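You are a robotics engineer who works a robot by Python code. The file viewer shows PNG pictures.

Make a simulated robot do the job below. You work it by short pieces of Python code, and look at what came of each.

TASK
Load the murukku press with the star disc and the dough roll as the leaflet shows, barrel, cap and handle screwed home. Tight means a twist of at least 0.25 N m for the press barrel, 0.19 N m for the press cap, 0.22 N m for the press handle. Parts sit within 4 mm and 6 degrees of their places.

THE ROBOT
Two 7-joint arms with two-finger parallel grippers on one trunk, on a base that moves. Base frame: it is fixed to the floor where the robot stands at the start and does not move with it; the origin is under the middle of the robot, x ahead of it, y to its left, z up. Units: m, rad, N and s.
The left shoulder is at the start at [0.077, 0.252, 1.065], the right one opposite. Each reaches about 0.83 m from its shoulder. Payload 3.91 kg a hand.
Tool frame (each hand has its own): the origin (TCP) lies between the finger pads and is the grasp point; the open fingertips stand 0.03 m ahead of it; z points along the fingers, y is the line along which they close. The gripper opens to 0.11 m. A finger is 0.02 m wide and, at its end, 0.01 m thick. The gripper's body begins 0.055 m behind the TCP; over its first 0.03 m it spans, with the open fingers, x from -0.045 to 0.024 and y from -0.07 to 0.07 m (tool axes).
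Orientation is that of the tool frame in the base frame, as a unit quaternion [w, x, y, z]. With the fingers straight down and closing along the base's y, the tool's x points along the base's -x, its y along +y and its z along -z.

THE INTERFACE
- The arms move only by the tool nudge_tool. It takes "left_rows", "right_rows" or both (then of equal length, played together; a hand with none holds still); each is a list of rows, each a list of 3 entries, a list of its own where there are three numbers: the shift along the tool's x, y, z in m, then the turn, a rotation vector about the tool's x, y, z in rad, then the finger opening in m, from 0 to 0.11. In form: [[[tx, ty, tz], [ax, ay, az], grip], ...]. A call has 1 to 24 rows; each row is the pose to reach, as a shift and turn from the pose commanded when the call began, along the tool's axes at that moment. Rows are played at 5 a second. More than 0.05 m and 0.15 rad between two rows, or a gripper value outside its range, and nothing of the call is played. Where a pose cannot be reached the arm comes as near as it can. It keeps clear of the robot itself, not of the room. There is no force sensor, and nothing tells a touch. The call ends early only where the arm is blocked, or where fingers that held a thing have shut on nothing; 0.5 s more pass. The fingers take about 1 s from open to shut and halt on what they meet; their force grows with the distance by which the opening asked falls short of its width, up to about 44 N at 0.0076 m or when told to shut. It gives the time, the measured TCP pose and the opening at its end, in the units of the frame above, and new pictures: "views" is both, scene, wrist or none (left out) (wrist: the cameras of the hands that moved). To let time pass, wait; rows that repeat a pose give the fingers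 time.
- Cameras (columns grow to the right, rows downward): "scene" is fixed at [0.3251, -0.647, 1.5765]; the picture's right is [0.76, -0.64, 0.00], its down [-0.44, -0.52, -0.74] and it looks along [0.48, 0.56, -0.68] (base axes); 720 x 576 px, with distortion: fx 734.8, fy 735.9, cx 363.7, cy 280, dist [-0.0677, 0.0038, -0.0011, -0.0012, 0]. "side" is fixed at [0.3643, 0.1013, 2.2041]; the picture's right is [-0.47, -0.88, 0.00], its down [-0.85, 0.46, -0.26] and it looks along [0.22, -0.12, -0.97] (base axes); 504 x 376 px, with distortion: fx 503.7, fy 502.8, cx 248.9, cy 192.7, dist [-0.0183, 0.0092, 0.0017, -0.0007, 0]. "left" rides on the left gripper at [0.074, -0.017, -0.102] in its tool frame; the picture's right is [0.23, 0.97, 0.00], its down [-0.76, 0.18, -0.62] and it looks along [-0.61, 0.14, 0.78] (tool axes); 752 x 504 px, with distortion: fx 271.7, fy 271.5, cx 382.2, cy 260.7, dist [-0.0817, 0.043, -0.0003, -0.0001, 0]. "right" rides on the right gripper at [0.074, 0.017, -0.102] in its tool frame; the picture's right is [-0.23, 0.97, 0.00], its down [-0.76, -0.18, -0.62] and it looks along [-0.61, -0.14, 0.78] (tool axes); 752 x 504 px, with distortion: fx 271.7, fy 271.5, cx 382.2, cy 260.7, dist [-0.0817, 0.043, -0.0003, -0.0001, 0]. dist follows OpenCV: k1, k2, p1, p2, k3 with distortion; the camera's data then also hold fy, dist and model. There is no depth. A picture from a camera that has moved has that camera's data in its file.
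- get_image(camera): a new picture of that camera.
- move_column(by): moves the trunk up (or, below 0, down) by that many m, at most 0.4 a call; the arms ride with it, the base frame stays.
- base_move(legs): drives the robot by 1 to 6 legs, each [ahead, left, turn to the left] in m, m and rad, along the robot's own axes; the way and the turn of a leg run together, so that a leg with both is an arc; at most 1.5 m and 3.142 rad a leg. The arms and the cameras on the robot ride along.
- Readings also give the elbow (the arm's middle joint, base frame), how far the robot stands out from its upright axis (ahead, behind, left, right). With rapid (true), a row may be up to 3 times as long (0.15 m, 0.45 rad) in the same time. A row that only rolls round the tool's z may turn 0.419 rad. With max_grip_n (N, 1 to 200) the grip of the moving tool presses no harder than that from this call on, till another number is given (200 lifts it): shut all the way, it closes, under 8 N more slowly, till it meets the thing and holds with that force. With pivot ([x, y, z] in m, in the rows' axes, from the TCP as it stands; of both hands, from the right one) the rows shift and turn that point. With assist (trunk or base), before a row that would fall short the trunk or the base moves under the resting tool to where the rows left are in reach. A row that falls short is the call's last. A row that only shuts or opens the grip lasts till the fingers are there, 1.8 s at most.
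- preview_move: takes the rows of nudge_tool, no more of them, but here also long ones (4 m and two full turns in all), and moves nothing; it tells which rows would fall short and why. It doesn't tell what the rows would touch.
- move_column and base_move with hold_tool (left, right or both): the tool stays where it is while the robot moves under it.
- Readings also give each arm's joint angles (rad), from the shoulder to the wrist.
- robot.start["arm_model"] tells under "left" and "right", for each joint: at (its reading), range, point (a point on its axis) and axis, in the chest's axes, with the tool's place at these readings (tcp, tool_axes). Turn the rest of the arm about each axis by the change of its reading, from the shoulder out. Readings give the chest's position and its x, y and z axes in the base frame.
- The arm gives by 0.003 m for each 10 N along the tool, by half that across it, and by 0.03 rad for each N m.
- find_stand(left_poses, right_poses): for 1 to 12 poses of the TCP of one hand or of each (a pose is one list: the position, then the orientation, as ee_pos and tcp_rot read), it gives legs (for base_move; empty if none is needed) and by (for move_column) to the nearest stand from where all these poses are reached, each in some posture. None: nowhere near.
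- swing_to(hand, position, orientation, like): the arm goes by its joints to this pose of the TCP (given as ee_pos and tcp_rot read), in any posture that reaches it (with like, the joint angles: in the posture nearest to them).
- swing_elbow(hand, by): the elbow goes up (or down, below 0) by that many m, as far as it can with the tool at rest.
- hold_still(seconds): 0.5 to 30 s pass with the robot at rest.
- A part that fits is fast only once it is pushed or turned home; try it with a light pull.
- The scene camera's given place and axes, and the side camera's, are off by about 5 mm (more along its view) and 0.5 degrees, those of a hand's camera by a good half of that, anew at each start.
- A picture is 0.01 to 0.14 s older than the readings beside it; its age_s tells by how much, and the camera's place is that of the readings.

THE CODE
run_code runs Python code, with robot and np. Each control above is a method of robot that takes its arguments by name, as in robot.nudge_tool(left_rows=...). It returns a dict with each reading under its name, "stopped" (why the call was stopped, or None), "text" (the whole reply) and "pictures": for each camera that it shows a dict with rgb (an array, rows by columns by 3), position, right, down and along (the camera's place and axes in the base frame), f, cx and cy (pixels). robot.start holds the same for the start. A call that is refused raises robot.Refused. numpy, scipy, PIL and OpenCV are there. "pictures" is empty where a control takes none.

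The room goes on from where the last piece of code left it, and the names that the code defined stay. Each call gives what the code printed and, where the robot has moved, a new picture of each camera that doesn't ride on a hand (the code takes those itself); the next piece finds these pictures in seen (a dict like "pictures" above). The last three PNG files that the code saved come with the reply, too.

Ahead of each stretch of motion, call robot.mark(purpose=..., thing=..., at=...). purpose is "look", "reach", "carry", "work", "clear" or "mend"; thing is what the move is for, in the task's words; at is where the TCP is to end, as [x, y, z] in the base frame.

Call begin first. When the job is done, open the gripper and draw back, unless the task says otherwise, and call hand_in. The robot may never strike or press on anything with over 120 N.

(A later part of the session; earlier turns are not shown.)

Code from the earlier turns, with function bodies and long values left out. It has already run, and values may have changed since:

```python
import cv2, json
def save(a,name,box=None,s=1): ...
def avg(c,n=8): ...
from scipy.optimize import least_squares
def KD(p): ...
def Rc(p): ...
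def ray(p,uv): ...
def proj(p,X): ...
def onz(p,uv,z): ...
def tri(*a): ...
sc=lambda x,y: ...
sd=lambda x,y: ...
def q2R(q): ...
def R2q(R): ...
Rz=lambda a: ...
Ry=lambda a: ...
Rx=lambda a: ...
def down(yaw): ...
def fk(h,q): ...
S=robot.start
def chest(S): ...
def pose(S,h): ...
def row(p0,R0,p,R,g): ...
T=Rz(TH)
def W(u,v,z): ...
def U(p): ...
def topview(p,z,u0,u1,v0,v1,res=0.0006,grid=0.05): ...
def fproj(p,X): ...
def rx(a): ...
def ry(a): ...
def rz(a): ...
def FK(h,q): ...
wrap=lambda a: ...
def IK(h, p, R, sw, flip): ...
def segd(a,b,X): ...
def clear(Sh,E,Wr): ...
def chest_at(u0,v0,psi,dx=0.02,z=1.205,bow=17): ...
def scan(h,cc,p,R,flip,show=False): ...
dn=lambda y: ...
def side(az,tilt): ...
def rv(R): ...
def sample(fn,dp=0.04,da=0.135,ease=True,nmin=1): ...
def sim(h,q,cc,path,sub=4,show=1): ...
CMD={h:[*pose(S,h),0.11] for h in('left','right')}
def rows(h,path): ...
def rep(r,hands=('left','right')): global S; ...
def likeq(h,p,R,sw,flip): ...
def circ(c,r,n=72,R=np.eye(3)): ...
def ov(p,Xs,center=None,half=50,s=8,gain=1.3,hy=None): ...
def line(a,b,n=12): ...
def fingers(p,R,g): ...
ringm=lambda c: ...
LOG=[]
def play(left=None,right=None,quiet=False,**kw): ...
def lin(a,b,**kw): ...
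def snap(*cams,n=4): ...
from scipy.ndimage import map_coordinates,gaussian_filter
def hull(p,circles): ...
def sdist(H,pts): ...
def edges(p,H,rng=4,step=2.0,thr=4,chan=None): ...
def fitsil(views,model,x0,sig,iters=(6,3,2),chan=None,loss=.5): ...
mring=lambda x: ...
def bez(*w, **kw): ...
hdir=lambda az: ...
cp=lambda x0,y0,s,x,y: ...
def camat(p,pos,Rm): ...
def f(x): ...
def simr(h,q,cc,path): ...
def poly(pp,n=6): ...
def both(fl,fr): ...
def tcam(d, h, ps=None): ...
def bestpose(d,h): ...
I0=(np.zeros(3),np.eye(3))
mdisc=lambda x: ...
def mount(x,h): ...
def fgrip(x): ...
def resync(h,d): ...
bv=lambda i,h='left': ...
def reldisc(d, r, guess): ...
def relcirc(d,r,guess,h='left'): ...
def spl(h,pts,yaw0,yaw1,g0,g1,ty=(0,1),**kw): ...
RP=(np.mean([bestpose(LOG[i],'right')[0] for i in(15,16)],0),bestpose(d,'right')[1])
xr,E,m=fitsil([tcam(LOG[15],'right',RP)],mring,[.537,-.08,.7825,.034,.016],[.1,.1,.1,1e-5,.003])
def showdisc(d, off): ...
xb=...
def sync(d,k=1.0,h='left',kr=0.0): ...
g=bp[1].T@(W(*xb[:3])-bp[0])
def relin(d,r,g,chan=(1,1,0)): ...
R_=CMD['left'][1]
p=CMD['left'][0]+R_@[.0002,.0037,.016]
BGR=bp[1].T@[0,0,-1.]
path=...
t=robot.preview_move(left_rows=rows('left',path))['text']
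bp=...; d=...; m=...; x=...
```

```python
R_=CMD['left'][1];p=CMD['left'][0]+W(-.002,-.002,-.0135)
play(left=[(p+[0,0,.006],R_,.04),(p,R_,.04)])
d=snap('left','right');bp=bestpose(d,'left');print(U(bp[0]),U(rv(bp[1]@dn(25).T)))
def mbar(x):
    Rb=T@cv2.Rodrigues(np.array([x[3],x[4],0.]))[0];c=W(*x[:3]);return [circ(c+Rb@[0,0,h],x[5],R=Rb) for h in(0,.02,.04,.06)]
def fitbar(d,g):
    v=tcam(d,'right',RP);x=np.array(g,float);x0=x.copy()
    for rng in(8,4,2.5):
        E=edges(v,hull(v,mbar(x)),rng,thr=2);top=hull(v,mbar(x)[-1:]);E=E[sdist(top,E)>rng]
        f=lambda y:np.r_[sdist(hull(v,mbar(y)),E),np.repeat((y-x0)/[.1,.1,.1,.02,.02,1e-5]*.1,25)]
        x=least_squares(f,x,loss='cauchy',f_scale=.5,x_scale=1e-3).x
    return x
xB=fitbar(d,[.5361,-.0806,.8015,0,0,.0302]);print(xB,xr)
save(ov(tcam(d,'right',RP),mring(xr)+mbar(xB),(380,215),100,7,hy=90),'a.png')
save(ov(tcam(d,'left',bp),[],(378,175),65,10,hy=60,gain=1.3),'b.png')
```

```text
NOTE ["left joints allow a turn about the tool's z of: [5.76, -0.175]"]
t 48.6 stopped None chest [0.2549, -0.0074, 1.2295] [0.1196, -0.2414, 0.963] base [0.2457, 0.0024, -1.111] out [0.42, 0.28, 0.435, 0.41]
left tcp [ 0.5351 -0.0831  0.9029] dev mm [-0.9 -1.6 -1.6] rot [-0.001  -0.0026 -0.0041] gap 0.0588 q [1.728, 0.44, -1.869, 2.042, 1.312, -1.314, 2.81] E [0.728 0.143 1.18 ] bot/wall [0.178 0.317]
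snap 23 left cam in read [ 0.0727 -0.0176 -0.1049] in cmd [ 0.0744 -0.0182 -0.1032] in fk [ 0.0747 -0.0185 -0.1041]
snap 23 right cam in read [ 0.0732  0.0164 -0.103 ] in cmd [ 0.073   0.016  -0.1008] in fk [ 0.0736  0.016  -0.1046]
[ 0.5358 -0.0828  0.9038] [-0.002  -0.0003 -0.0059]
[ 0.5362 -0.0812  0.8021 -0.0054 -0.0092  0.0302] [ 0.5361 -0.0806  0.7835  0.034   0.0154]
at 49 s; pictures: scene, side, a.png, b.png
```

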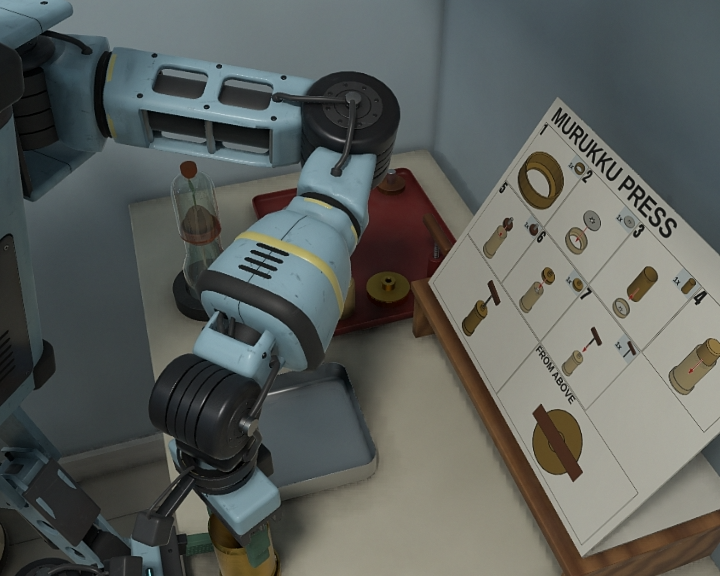

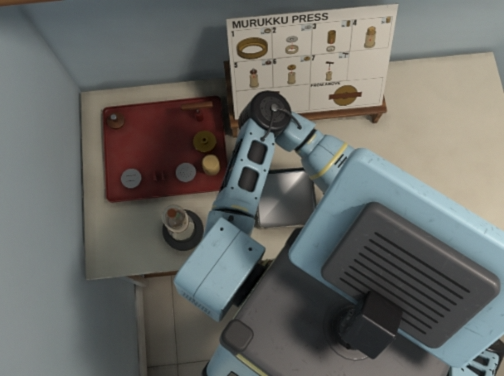

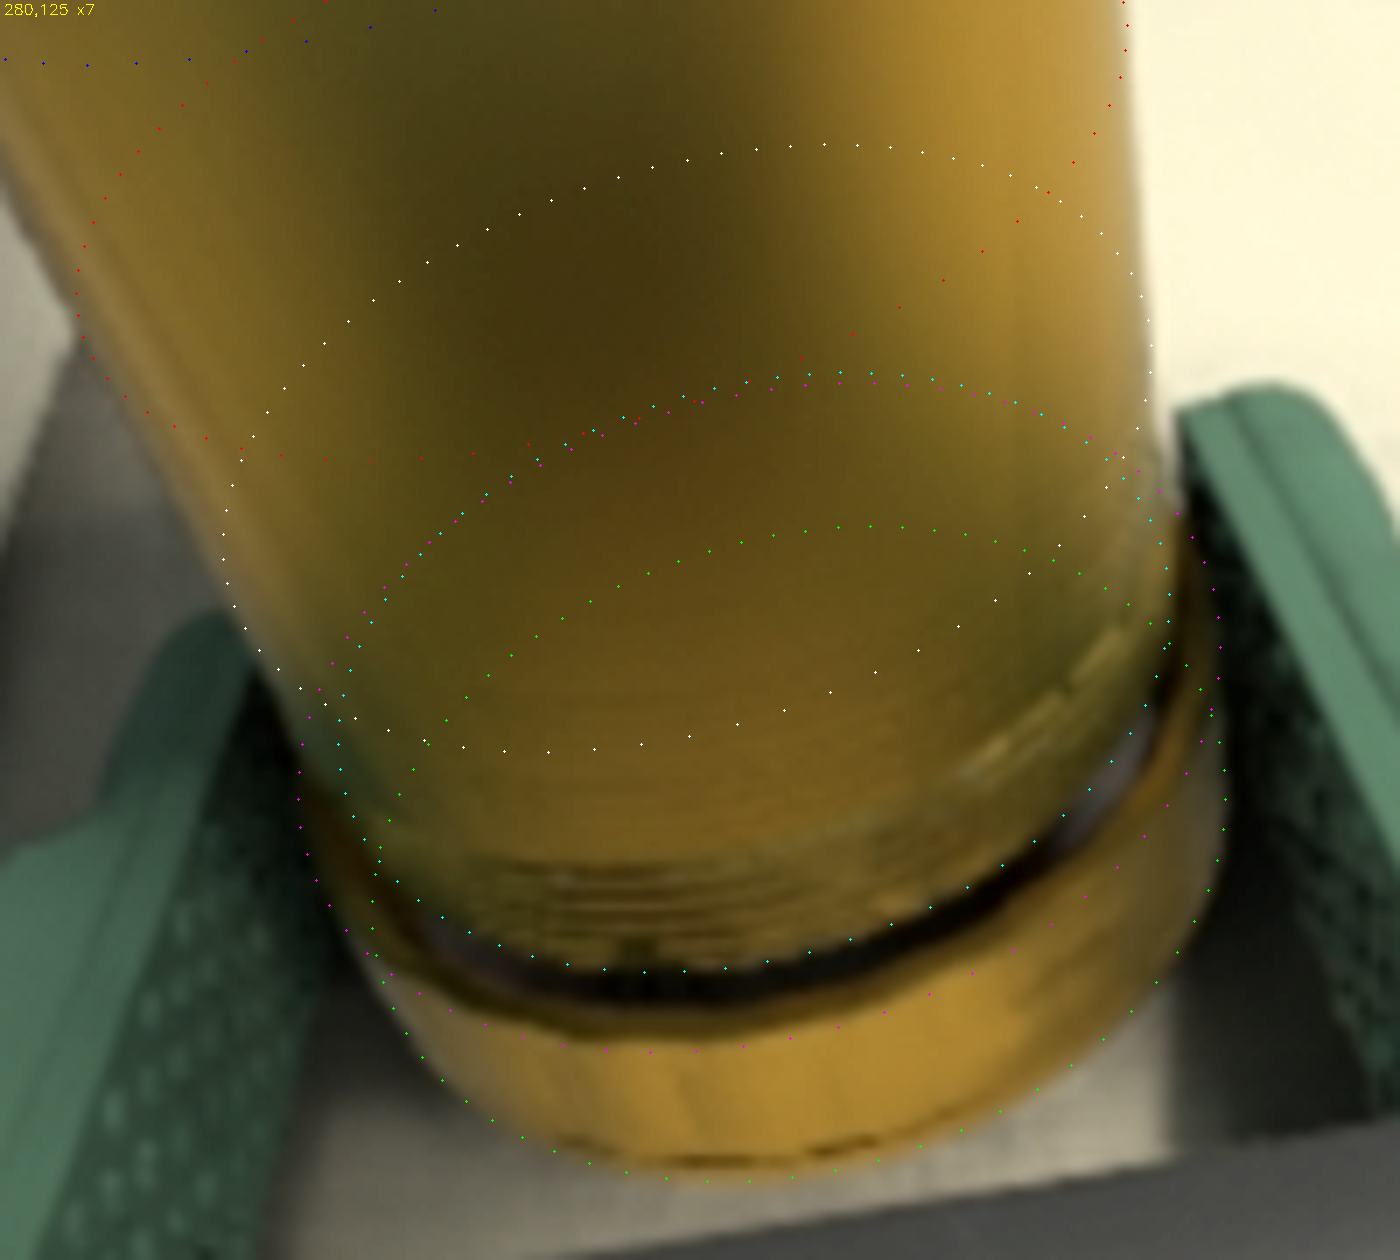

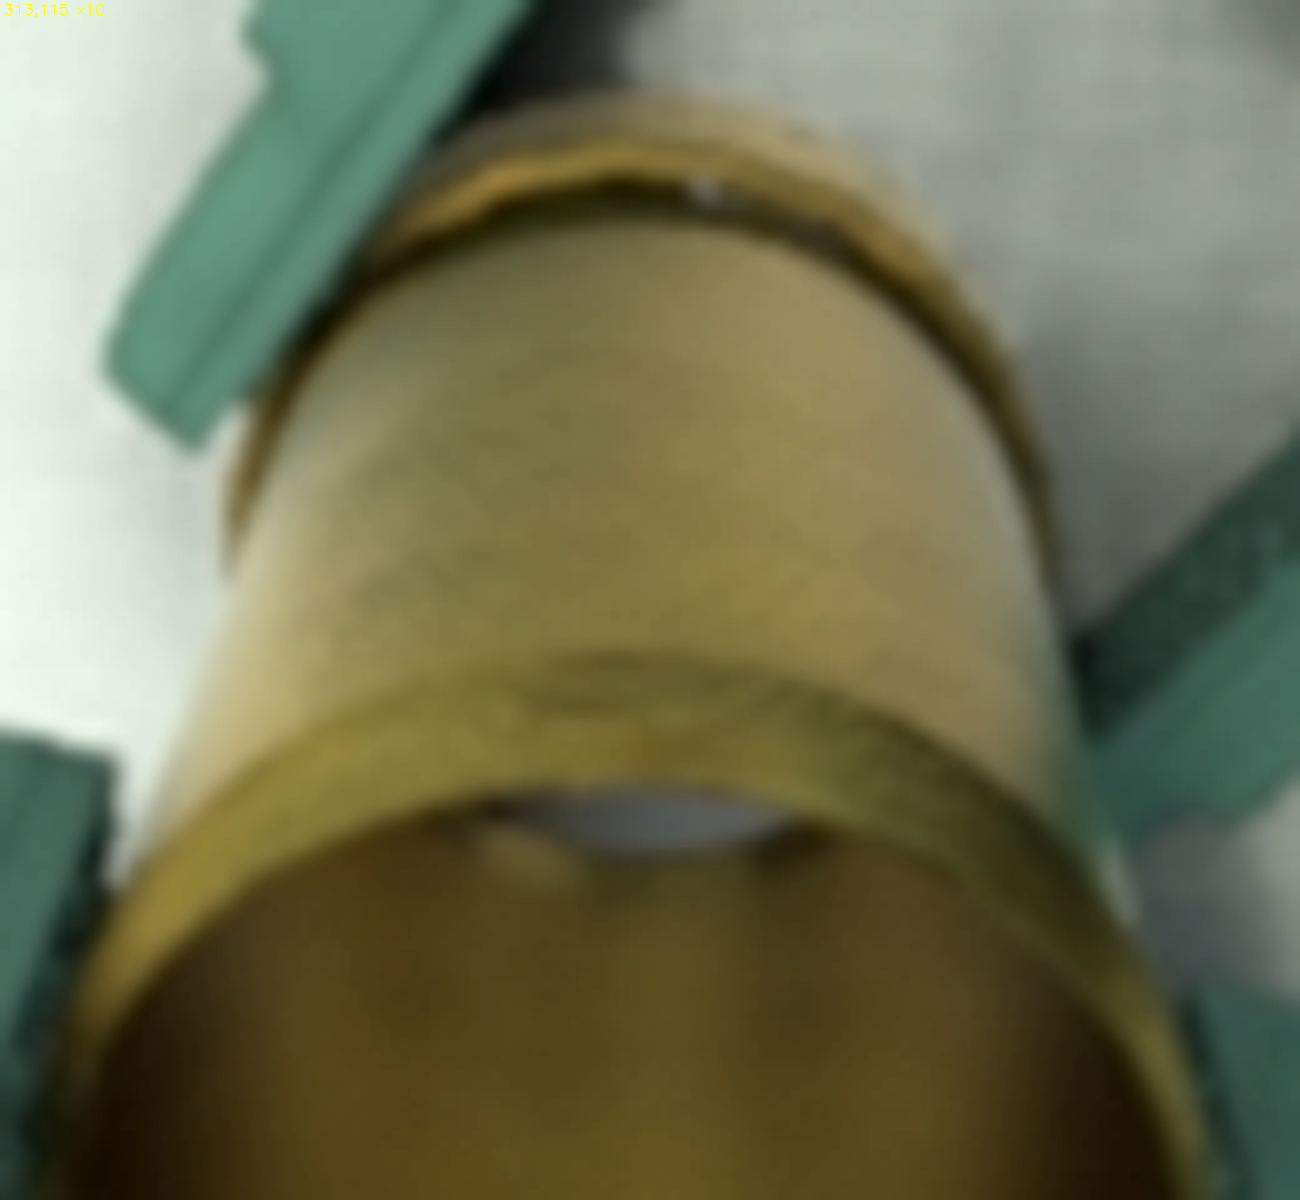

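```python
def stepbar(dv,yaw=None):
    global xB,d
    R_=CMD['left'][1];p=CMD['left'][0]+W(*dv)
    play(left=lin(CMD['left'],(p,R_,.04),dp=.004,ease=False))
    d=snap('left','right');bp=bestpose(d,'left');xB=fitbar(d,xB+[0,0,dv[2]*.8,0,0,0]);print('hand',U(bp[0]),'barrel',xB)
stepbar((0,.0004,-.009))
save(ov(tcam(d,'right',RP),mring(xr)+mbar(xB),(380,225),100,7,hy=75),'a.png')
```

```text
NOTE ["left joints allow a turn about the tool's z of: [5.76, -0.175]"]
t 49.5 stopped None chest [0.2549, -0.0074, 1.2295] [0.1196, -0.2414, 0.963] base [0.2457, 0.0024, -1.111] out [0.42, 0.28, 0.435, 0.41]
left tcp [ 0.5357 -0.0829  0.8958] dev mm [-0.3 -1.8  0.3] rot [-0.001  -0.0026 -0.0041] gap 0.0588 q [1.714, 0.44, -1.876, 2.033, 1.295, -1.306, 2.808] E [0.73  0.141 1.175] bot/wall [0.177 0.317]
snap 24 left cam in read [ 0.0723 -0.0169 -0.1031] in cmd [ 0.0736 -0.0179 -0.1033] in fk [ 0.0746 -0.0177 -0.1023]
snap 24 right cam in read [ 0.0732  0.0165 -0.103 ] in cmd [ 0.073   0.0161 -0.1008] in fk [ 0.0736  0.0161 -0.1046]
hand [ 0.5365 -0.0824  0.8961] barrel [ 0.536  -0.0804  0.7945 -0.0018  0.0112  0.0302]
at 50 s; pictures: scene, side, a.png
```

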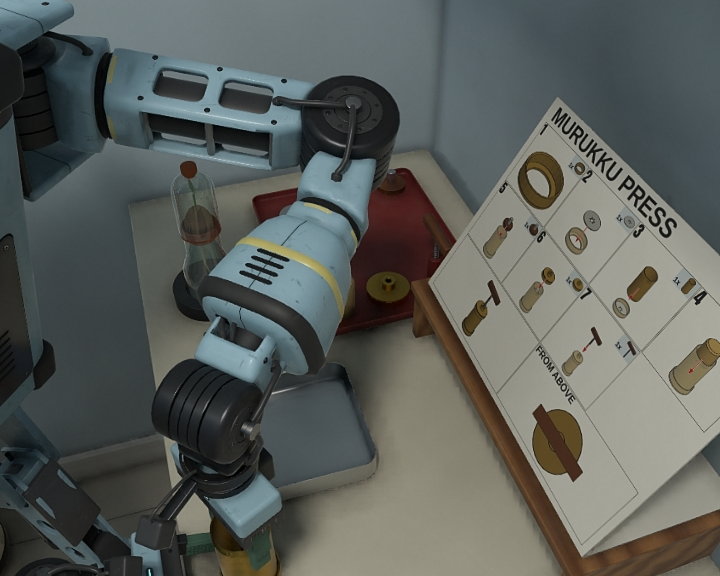

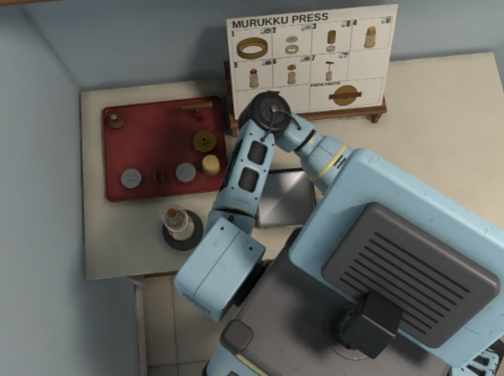

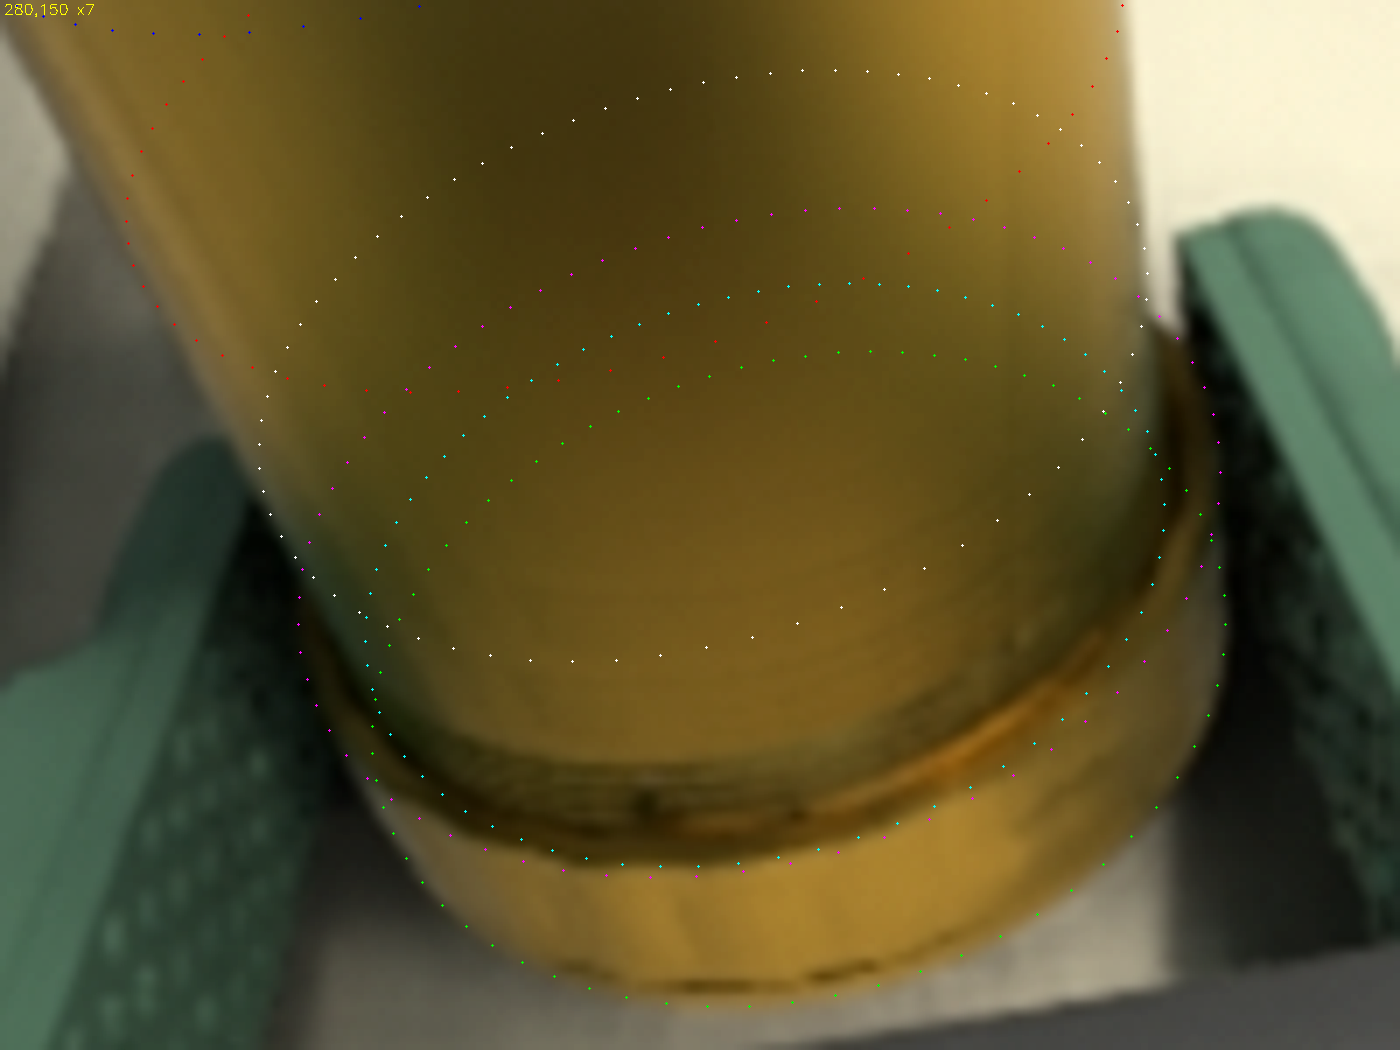

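```python
def band(d,zs=np.arange(.796,.822,.0001)):
    v=tcam(d,'right',RP);a=np.radians(np.linspace(165,200,30))
    X=np.array([[W(xr[0]+.0302*np.cos(t),xr[1]+.0302*np.sin(t),z) for t in a] for z in zs]);uv=fproj(v,X.reshape(-1,3))
    g=map_coordinates(v['rgb'][...,0].astype(float),[uv[:,1],uv[:,0]],order=3).reshape(len(zs),-1).mean(1)
    dg=np.gradient(g);from scipy.signal import find_peaks
    k,_=find_peaks(dg,height=.8);return [(round(zs[i],4),round(dg[i],1)) for i in k]
print(band(d))
stepbar((0,0,-.002));print(band(d))
save(ov(tcam(d,'right',RP),[],(380,225),100,6,hy=75),'a.png')
```

```text
[(np.float64(0.7981), np.float64(0.9)), (np.float64(0.8033), np.float64(1.1)), (np.float64(0.8054), np.float64(1.5))]
NOTE ["left joints allow a turn about the tool's z of: [5.76, -0.175]"]
t 50.0 stopped None chest [0.2549, -0.0074, 1.2295] [0.1196, -0.2415, 0.963] base [0.2457, 0.0024, -1.111] out [0.42, 0.28, 0.435, 0.41]
left tcp [ 0.5359 -0.0811  0.895 ] dev mm [-0.1  0.   1.5] rot [-0.001  -0.0026 -0.0041] gap 0.0588 q [1.71, 0.44, -1.878, 2.03, 1.292, -1.304, 2.806] E [0.731 0.142 1.173] bot/wall [0.176 0.317]
snap 25 left cam in read [ 0.0731 -0.0187 -0.102 ] in cmd [ 0.0735 -0.0181 -0.1034] in fk [ 0.0747 -0.018  -0.1025]
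snap 25 right cam in read [ 0.0732  0.0164 -0.103 ] in cmd [ 0.073   0.0161 -0.1008] in fk [ 0.0736  0.0161 -0.1046]
hand [ 0.5367 -0.0817  0.8945] barrel [ 0.5362 -0.0804  0.7942 -0.0016  0.0118  0.0302]
[(np.float64(0.8017), np.float64(0.9)), (np.float64(0.8037), np.float64(1.3))]
at 50 s; pictures: scene, side, a.png
```

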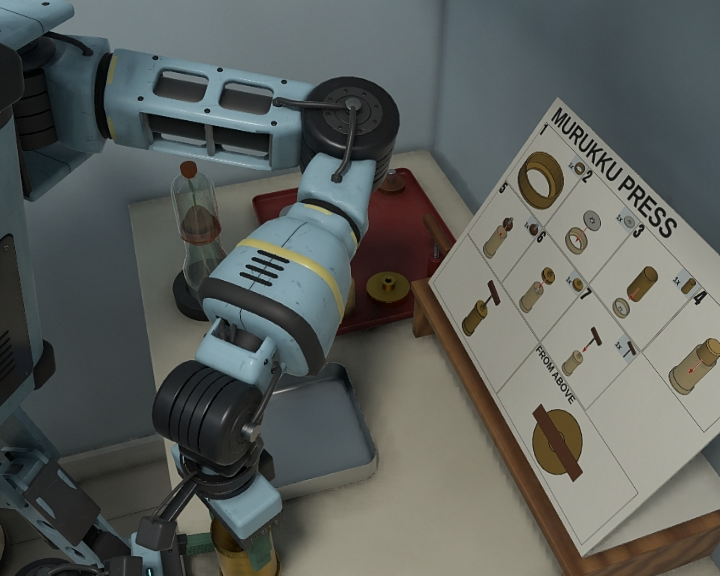

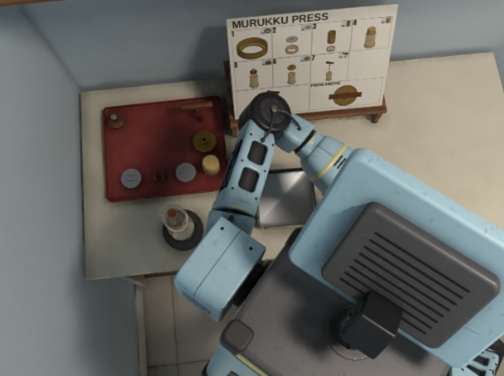

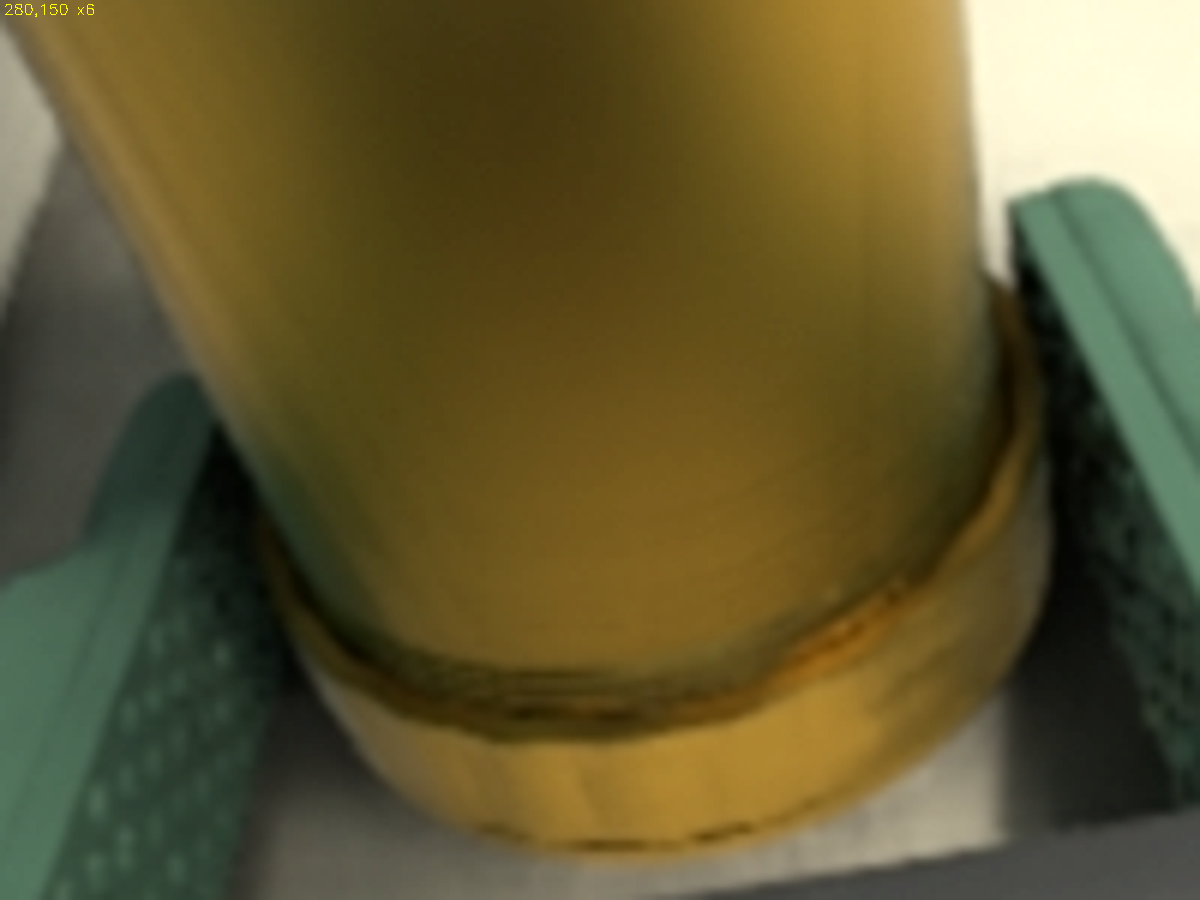

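```python
stepbar((0,0,-.003));print(band(d))
save(ov(tcam(d,'right',RP),[],(380,225),100,6,hy=75),'a.png')
```

```text
NOTE ["left joints allow a turn about the tool's z of: [5.76, -0.175]"]
t 50.6 stopped None chest [0.2548, -0.0073, 1.2296] [0.1194, -0.2411, 0.9631] base [0.2457, 0.0024, -1.111] out [0.419, 0.28, 0.435, 0.41]
left tcp [ 0.5364 -0.0815  0.8939] dev mm [ 0.4 -0.4  3.4] rot [-0.0029 -0.0034 -0.0041] gap 0.0588 q [1.707, 0.44, -1.88, 2.028, 1.288, -1.302, 2.805] E [0.728 0.144 1.174] bot/wall [0.176 0.317]
snap 26 left cam in read [ 0.0732 -0.0172 -0.1015] in cmd [ 0.0733 -0.017  -0.1048] in fk [ 0.0747 -0.017  -0.1024]
snap 26 right cam in read [ 0.0732  0.0163 -0.1031] in cmd [ 0.0729  0.016  -0.1009] in fk [ 0.0733  0.0159 -0.1047]
hand [ 0.5368 -0.0815  0.8931] barrel [ 0.5363 -0.0804  0.794   0.0005  0.0114  0.0302]
[(np.float64(0.8027), np.float64(1.3))]
at 51 s; pictures: scene, side, a.png
```

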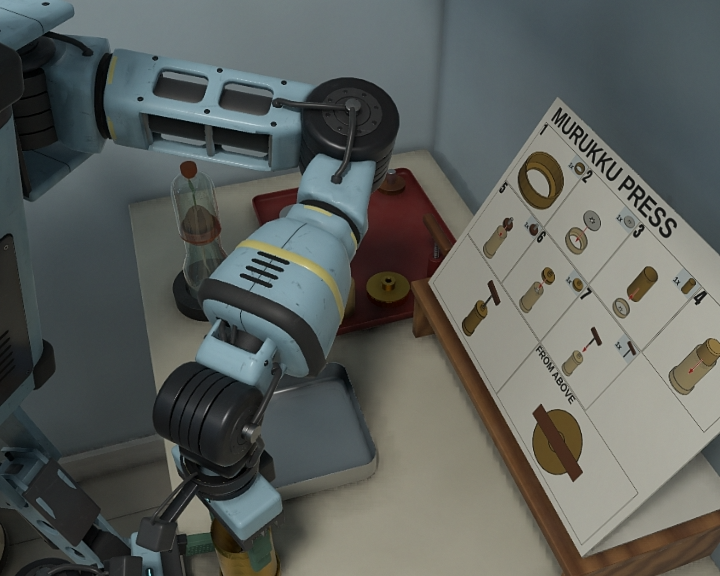

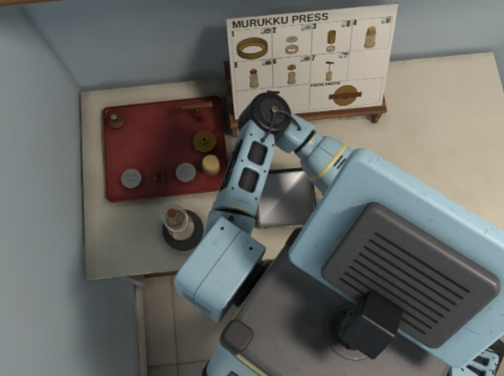

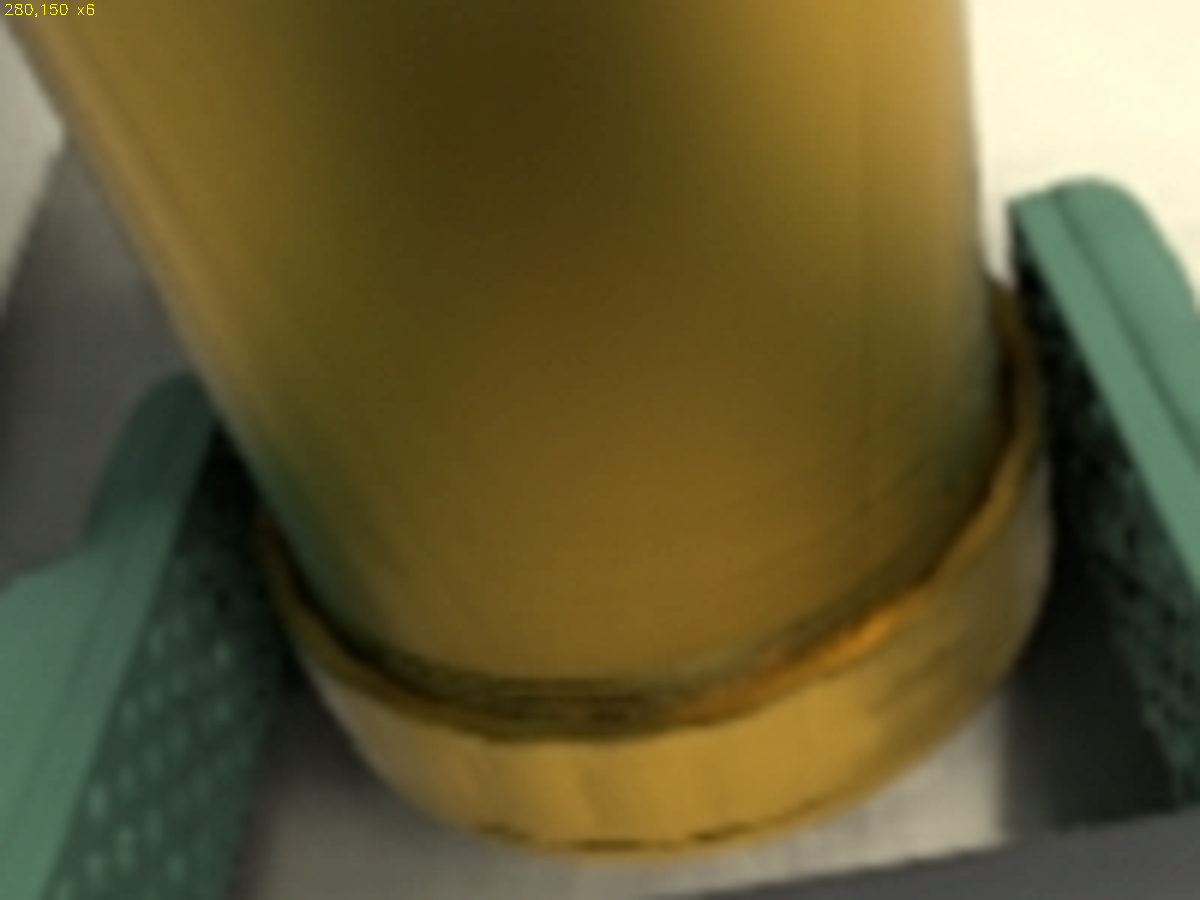

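```python
YAW=25.
def yawdev(d):
    o=[]
    for h in('left','right'):
        bp=bestpose(d,h);o.append((U(bp[0]-d['CMD'][h][0])*1000).round(1));o.append(U(rv(bp[1]@d['CMD'][h][1].T)).round(4))
    return o
def turn(deg,dz=0,step=.26,g=None,piv=(0,0),**kw):
    global YAW,d
    n=int(np.ceil(abs(np.radians(deg))/step));p0,R0_,g0=CMD['left'];g=g0 if g is None else g;pv=np.array([*piv,0.])
    path=[(p0+R0_@pv-dn(YAW-deg*t)@pv+[0,0,dz*t],dn(YAW-deg*t),g) for t in np.arange(1,n+1)/n]
    try: play(left=path,**kw)
    except RuntimeError as e: print('STOP')
    YAW-=deg;d=snap('left','right');print('yaw',YAW,'dev',*yawdev(d),'z',bestpose(d,'left')[0][2].round(4))
print(*yawdev(d))
robot.mark(purpose='work',thing='press barrel',at=(CMD['left'][0]).tolist())
turn(180,-.001,max_grip_n=18);print(band(d))
save(ov(tcam(d,'right',RP),[],(380,225),100,6,hy=75),'a.png')
```

```text
[ 0.8 -0.4  2.6] [-0.0026 -0.0009 -0.0065] [ 2.1  0.1 -1.2] [ 0.0016  0.0037 -0.006 ]
NOTE ["left joints allow a turn about the tool's z of: [2.618, -3.316]"]
t 53.7 stopped None chest [0.2528, -0.0063, 1.2302] [0.1184, -0.2389, 0.9638] base [0.2457, 0.0024, -1.111] out [0.422, 0.28, 0.413, 0.412]
left tcp [ 0.5385 -0.0817  0.8924] dev mm [ 2.5 -0.6  2.9] rot [-0.0013 -0.0071  0.0039] gap 0.059 q [1.922, 0.349, -2.124, 2.025, 1.391, -1.072, -0.274] E [0.72  0.114 1.236] bot/wall [0.199 0.316]
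snap 27 left cam in read [ 0.0738 -0.0181 -0.1014] in cmd [ 0.0752 -0.0171 -0.1047] in fk [ 0.0737 -0.0173 -0.1014]
snap 27 right cam in read [ 0.0733  0.0162 -0.1048] in cmd [ 0.0733  0.0183 -0.1033] in fk [ 0.0744  0.0169 -0.1039]
yaw -155.0 dev [2.4 0.3 2.5] [ 0.0003 -0.0076  0.0017] [ 0.4 -1.7 -0.5] [ 0.0036  0.0007 -0.0056] z 0.892
[(np.float64(0.8014), np.float64(1.1))]
at 54 s; pictures: scene, side, a.png
```

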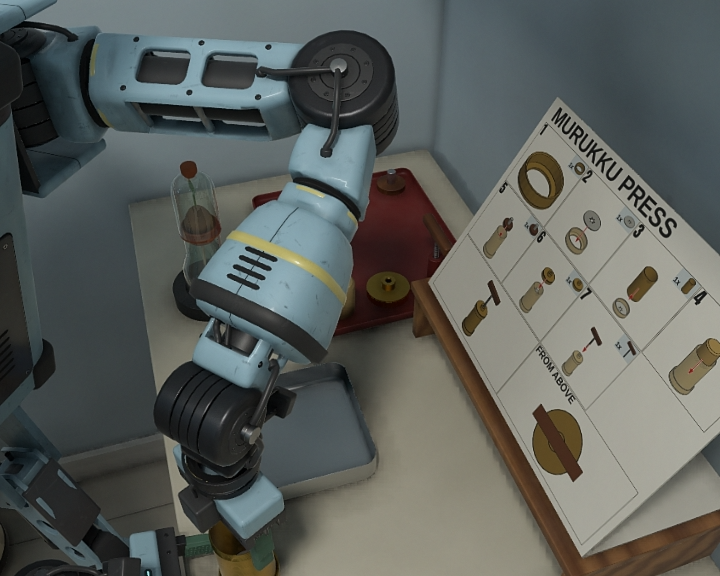

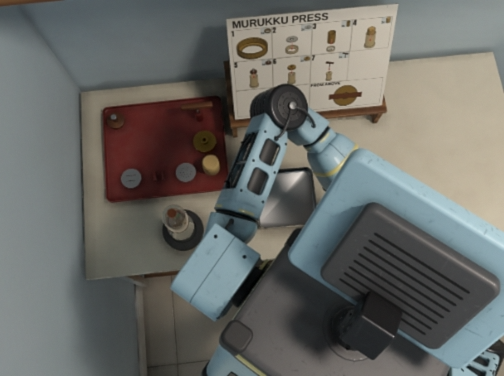

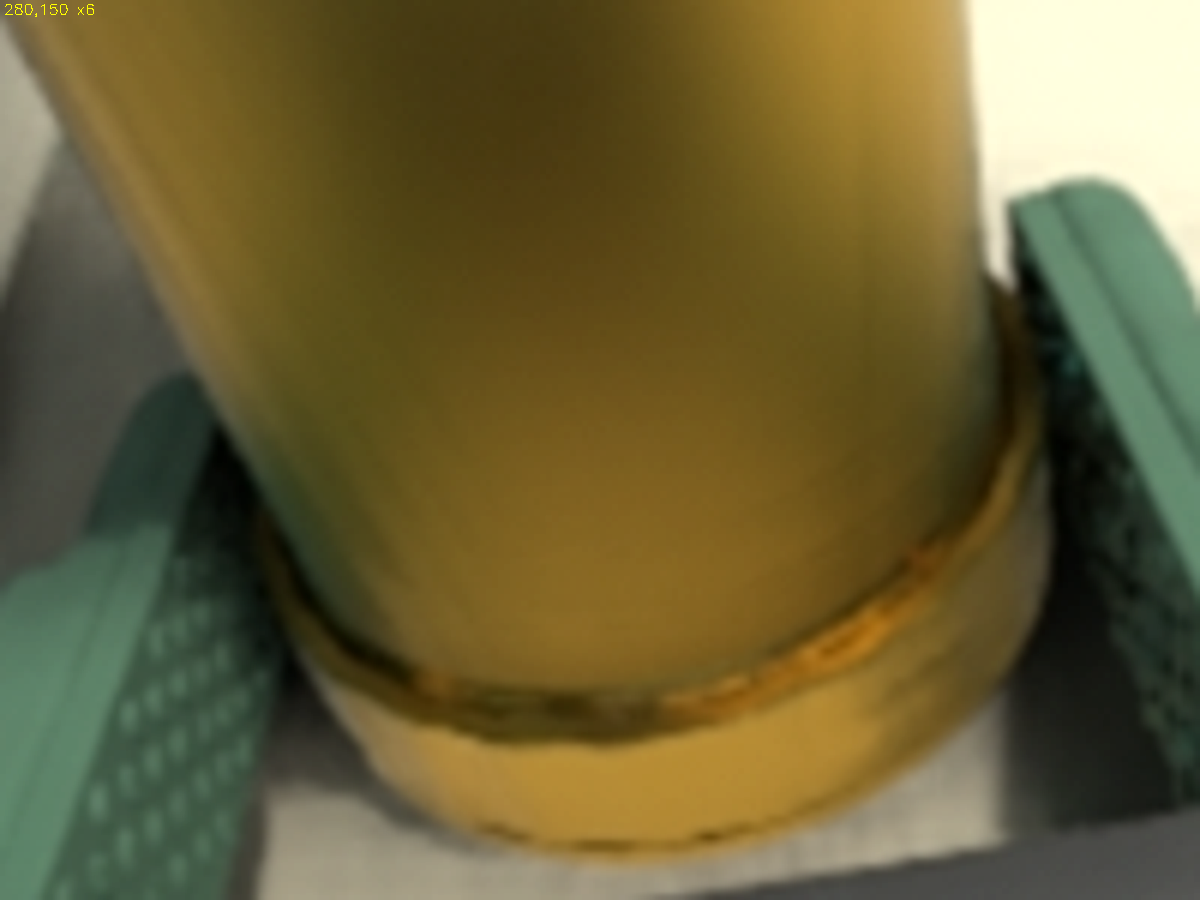

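```python
turn(140,-.0009);print(band(d))
save(np.hstack([ov(tcam(d,'right',RP),[],(380,225),100,4,hy=90),ov(d['left'],[],(378,225),100,4,hy=90)]),'a.png')
```

```text
NOTE ["left joints allow a turn about the tool's z of: [0.175, -5.76]"]
t 56.1 stopped None chest [0.2532, -0.0081, 1.2286] [0.1202, -0.2429, 0.9626] base [0.2457, 0.0024, -1.111] out [0.424, 0.28, 0.385, 0.412]
left tcp [ 0.5354 -0.0813  0.8911] dev mm [-0.6 -0.2  2.5] rot [ 0.0013 -0.0043 -0.005 ] gap 0.059 q [2.044, 0.26, -2.253, 2.026, 1.461, -0.929, -2.688] E [0.703 0.095 1.271] bot/wall [0.207 0.318]
snap 28 left cam in read [ 0.0743 -0.0178 -0.1029] in cmd [ 0.0752 -0.0165 -0.1052] in fk [ 0.0728 -0.0171 -0.1026]
snap 28 right cam in read [ 0.074   0.0159 -0.1029] in cmd [ 0.0724  0.0161 -0.102 ] in fk [ 0.0736  0.0156 -0.1031]
yaw -295.0 dev [-0.3 -1.3  2.6] [-0.0008 -0.0064 -0.0051] [ 0.2  0.2 -1.8] [-0.0003  0.0036  0.0017] z 0.8912
[(np.float64(0.8007), np.float64(0.9))]
at 56 s; pictures: scene, side, a.png
```

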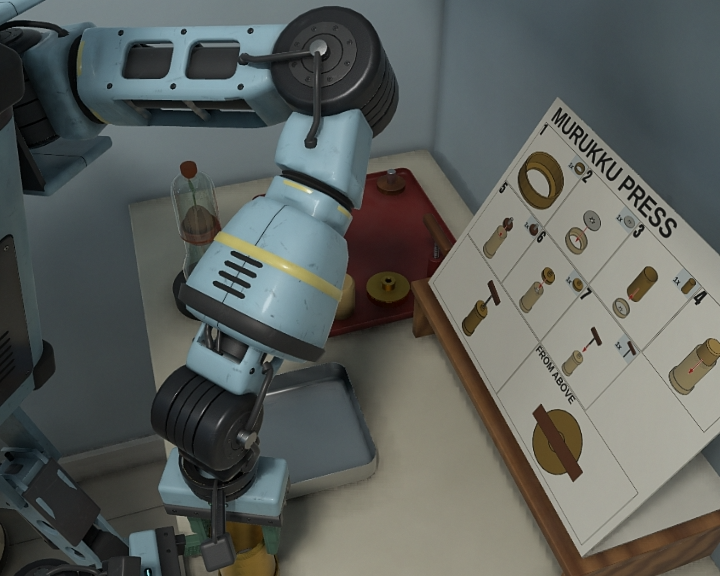

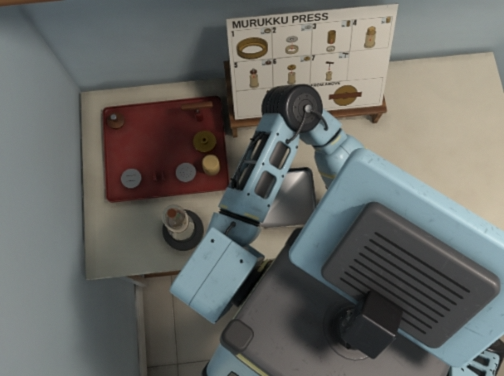

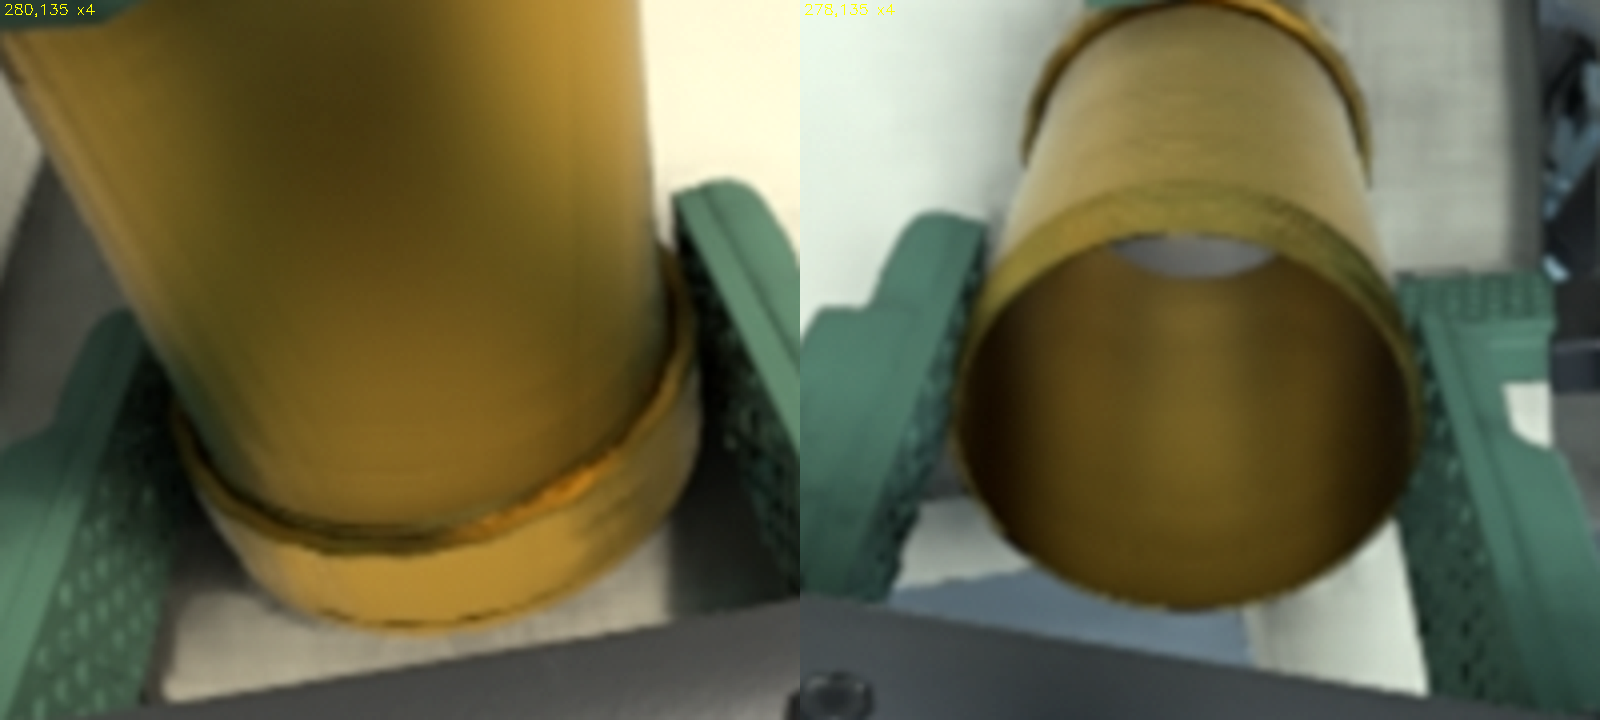

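```python
def rewind(deg,gopen,gshut,force,dp=(0,0,0)):
    global YAW,d
    p,R_,_=CMD['left'];n=int(np.ceil(np.radians(deg)/.4));p2=p+W(*dp)
    play(left=[(p,R_,gopen)]+[(p2,dn(YAW),gopen)]*int(np.linalg.norm(dp)>0)+[(p2,dn(YAW+deg*t),gopen) for t in np.arange(1,n+1)/n]);YAW+=deg
    d=snap('left','right');print('open dev',*yawdev(d))
    if gshut is not None:
        play(left=[(p2,dn(YAW),gshut)],max_grip_n=force);d=snap('left','right');print('shut dev',*yawdev(d))
rewind(320,.07,.04,12)
print(relin(LOG[-2],.0285,[0,0,-.001]),relin(LOG[-1],.0285,[0,0,-.001]))
turn(120,-.001);print(band(d))
save(np.hstack([ov(tcam(d,'right',RP),[],(380,225),100,4,hy=90),ov(d['left'],[],(378,225),100,4,hy=90)]),'a.png')
```

```text
NOTE ["left joints allow a turn about the tool's z of: [5.76, -0.175]"]
t 59.8 stopped None chest [0.2533, -0.0079, 1.229] [0.1198, -0.2418, 0.9629] base [0.2457, 0.0024, -1.111] out [0.419, 0.28, 0.436, 0.411]
left tcp [ 0.536  -0.0803  0.8897] dev mm [0.  0.8 1.1] rot [ 0.0002  0.0045 -0.0001] gap 0.0697 q [1.7, 0.44, -1.883, 2.026, 1.281, -1.297, 2.812] E [0.727 0.145 1.169] bot/wall [0.176 0.318]
snap 29 left cam in read [ 0.0738 -0.0181 -0.1012] in cmd [ 0.073  -0.0175 -0.1026] in fk [ 0.0728 -0.0174 -0.1022]
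snap 29 right cam in read [ 0.0736  0.0152 -0.1035] in cmd [ 0.0726  0.0167 -0.1006] in fk [ 0.0735  0.0154 -0.1033]
open dev [-0.1  0.   0.3] [-0.0016  0.0041  0.0007] [ 1.7 -0.9 -1.9] [ 0.0005  0.0052 -0.0007]
NOTE ["left joints allow a turn about the tool's z of: [5.76, -0.175]"]
t 60.9 stopped None chest [0.2533, -0.008, 1.229] [0.1198, -0.2419, 0.9629] base [0.2458, 0.0024, -1.111] out [0.42, 0.28, 0.434, 0.411]
left tcp [ 0.5356 -0.0831  0.8896] dev mm [-0.4 -2.   1. ] rot [ 0.0026 -0.001   0.0019] gap 0.0594 q [1.7, 0.435, -1.883, 2.023, 1.283, -1.3, 2.813] E [0.727 0.142 1.171] bot/wall [0.176 0.318]
snap 30 left cam in read [ 0.0724 -0.0157 -0.1021] in cmd [ 0.0738 -0.0177 -0.1029] in fk [ 0.0724 -0.0171 -0.1028]
snap 30 right cam in read [ 0.0746  0.0149 -0.1034] in cmd [ 0.0725  0.0162 -0.1006] in fk [ 0.0736  0.0152 -0.1026]
shut dev [-0.6 -1.4  0.4] [-0.0005  0.      0.0015] [ 1.9 -0.  -1.7] [ 0.0049 -0.0004  0.    ]
(array([ 0.0006, -0.0023, -0.0034,  0.0285]), 0.278899394259696) (array([ 0.0012, -0.001 , -0.0037,  0.0285]), 0.2937448435686747)
NOTE ["left joints allow a turn about the tool's z of: [3.84, -2.269]"]
t 63.1 stopped None chest [0.2535, -0.0082, 1.2283] [0.1207, -0.2436, 0.9623] base [0.2457, 0.0024, -1.111] out [0.423, 0.28, 0.42, 0.412]
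left tcp [ 0.5378 -0.0794  0.8891] dev mm [1.8 1.7 1.5] rot [ 0.0052 -0.0064 -0.003 ] gap 0.0593 q [1.861, 0.379, -2.056, 2.026, 1.358, -1.143, 0.759] E [0.722 0.122 1.214] bot/wall [0.192 0.318]
snap 31 left cam in read [ 0.0723 -0.0181 -0.1023] in cmd [ 0.0736 -0.0168 -0.1041] in fk [ 0.0737 -0.0179 -0.1028]
snap 31 right cam in read [ 0.0724  0.0156 -0.1052] in cmd [ 0.0716  0.0174 -0.1037] in fk [ 0.0737  0.0155 -0.1048]
yaw -95.0 dev [1.2 1.  1.2] [ 0.0062 -0.0059 -0.0038] [ 0.  -1.  -1.7] [ 0.0074  0.0019 -0.004 ] z 0.8888
[]
at 63 s; pictures: scene, side, a.png
```

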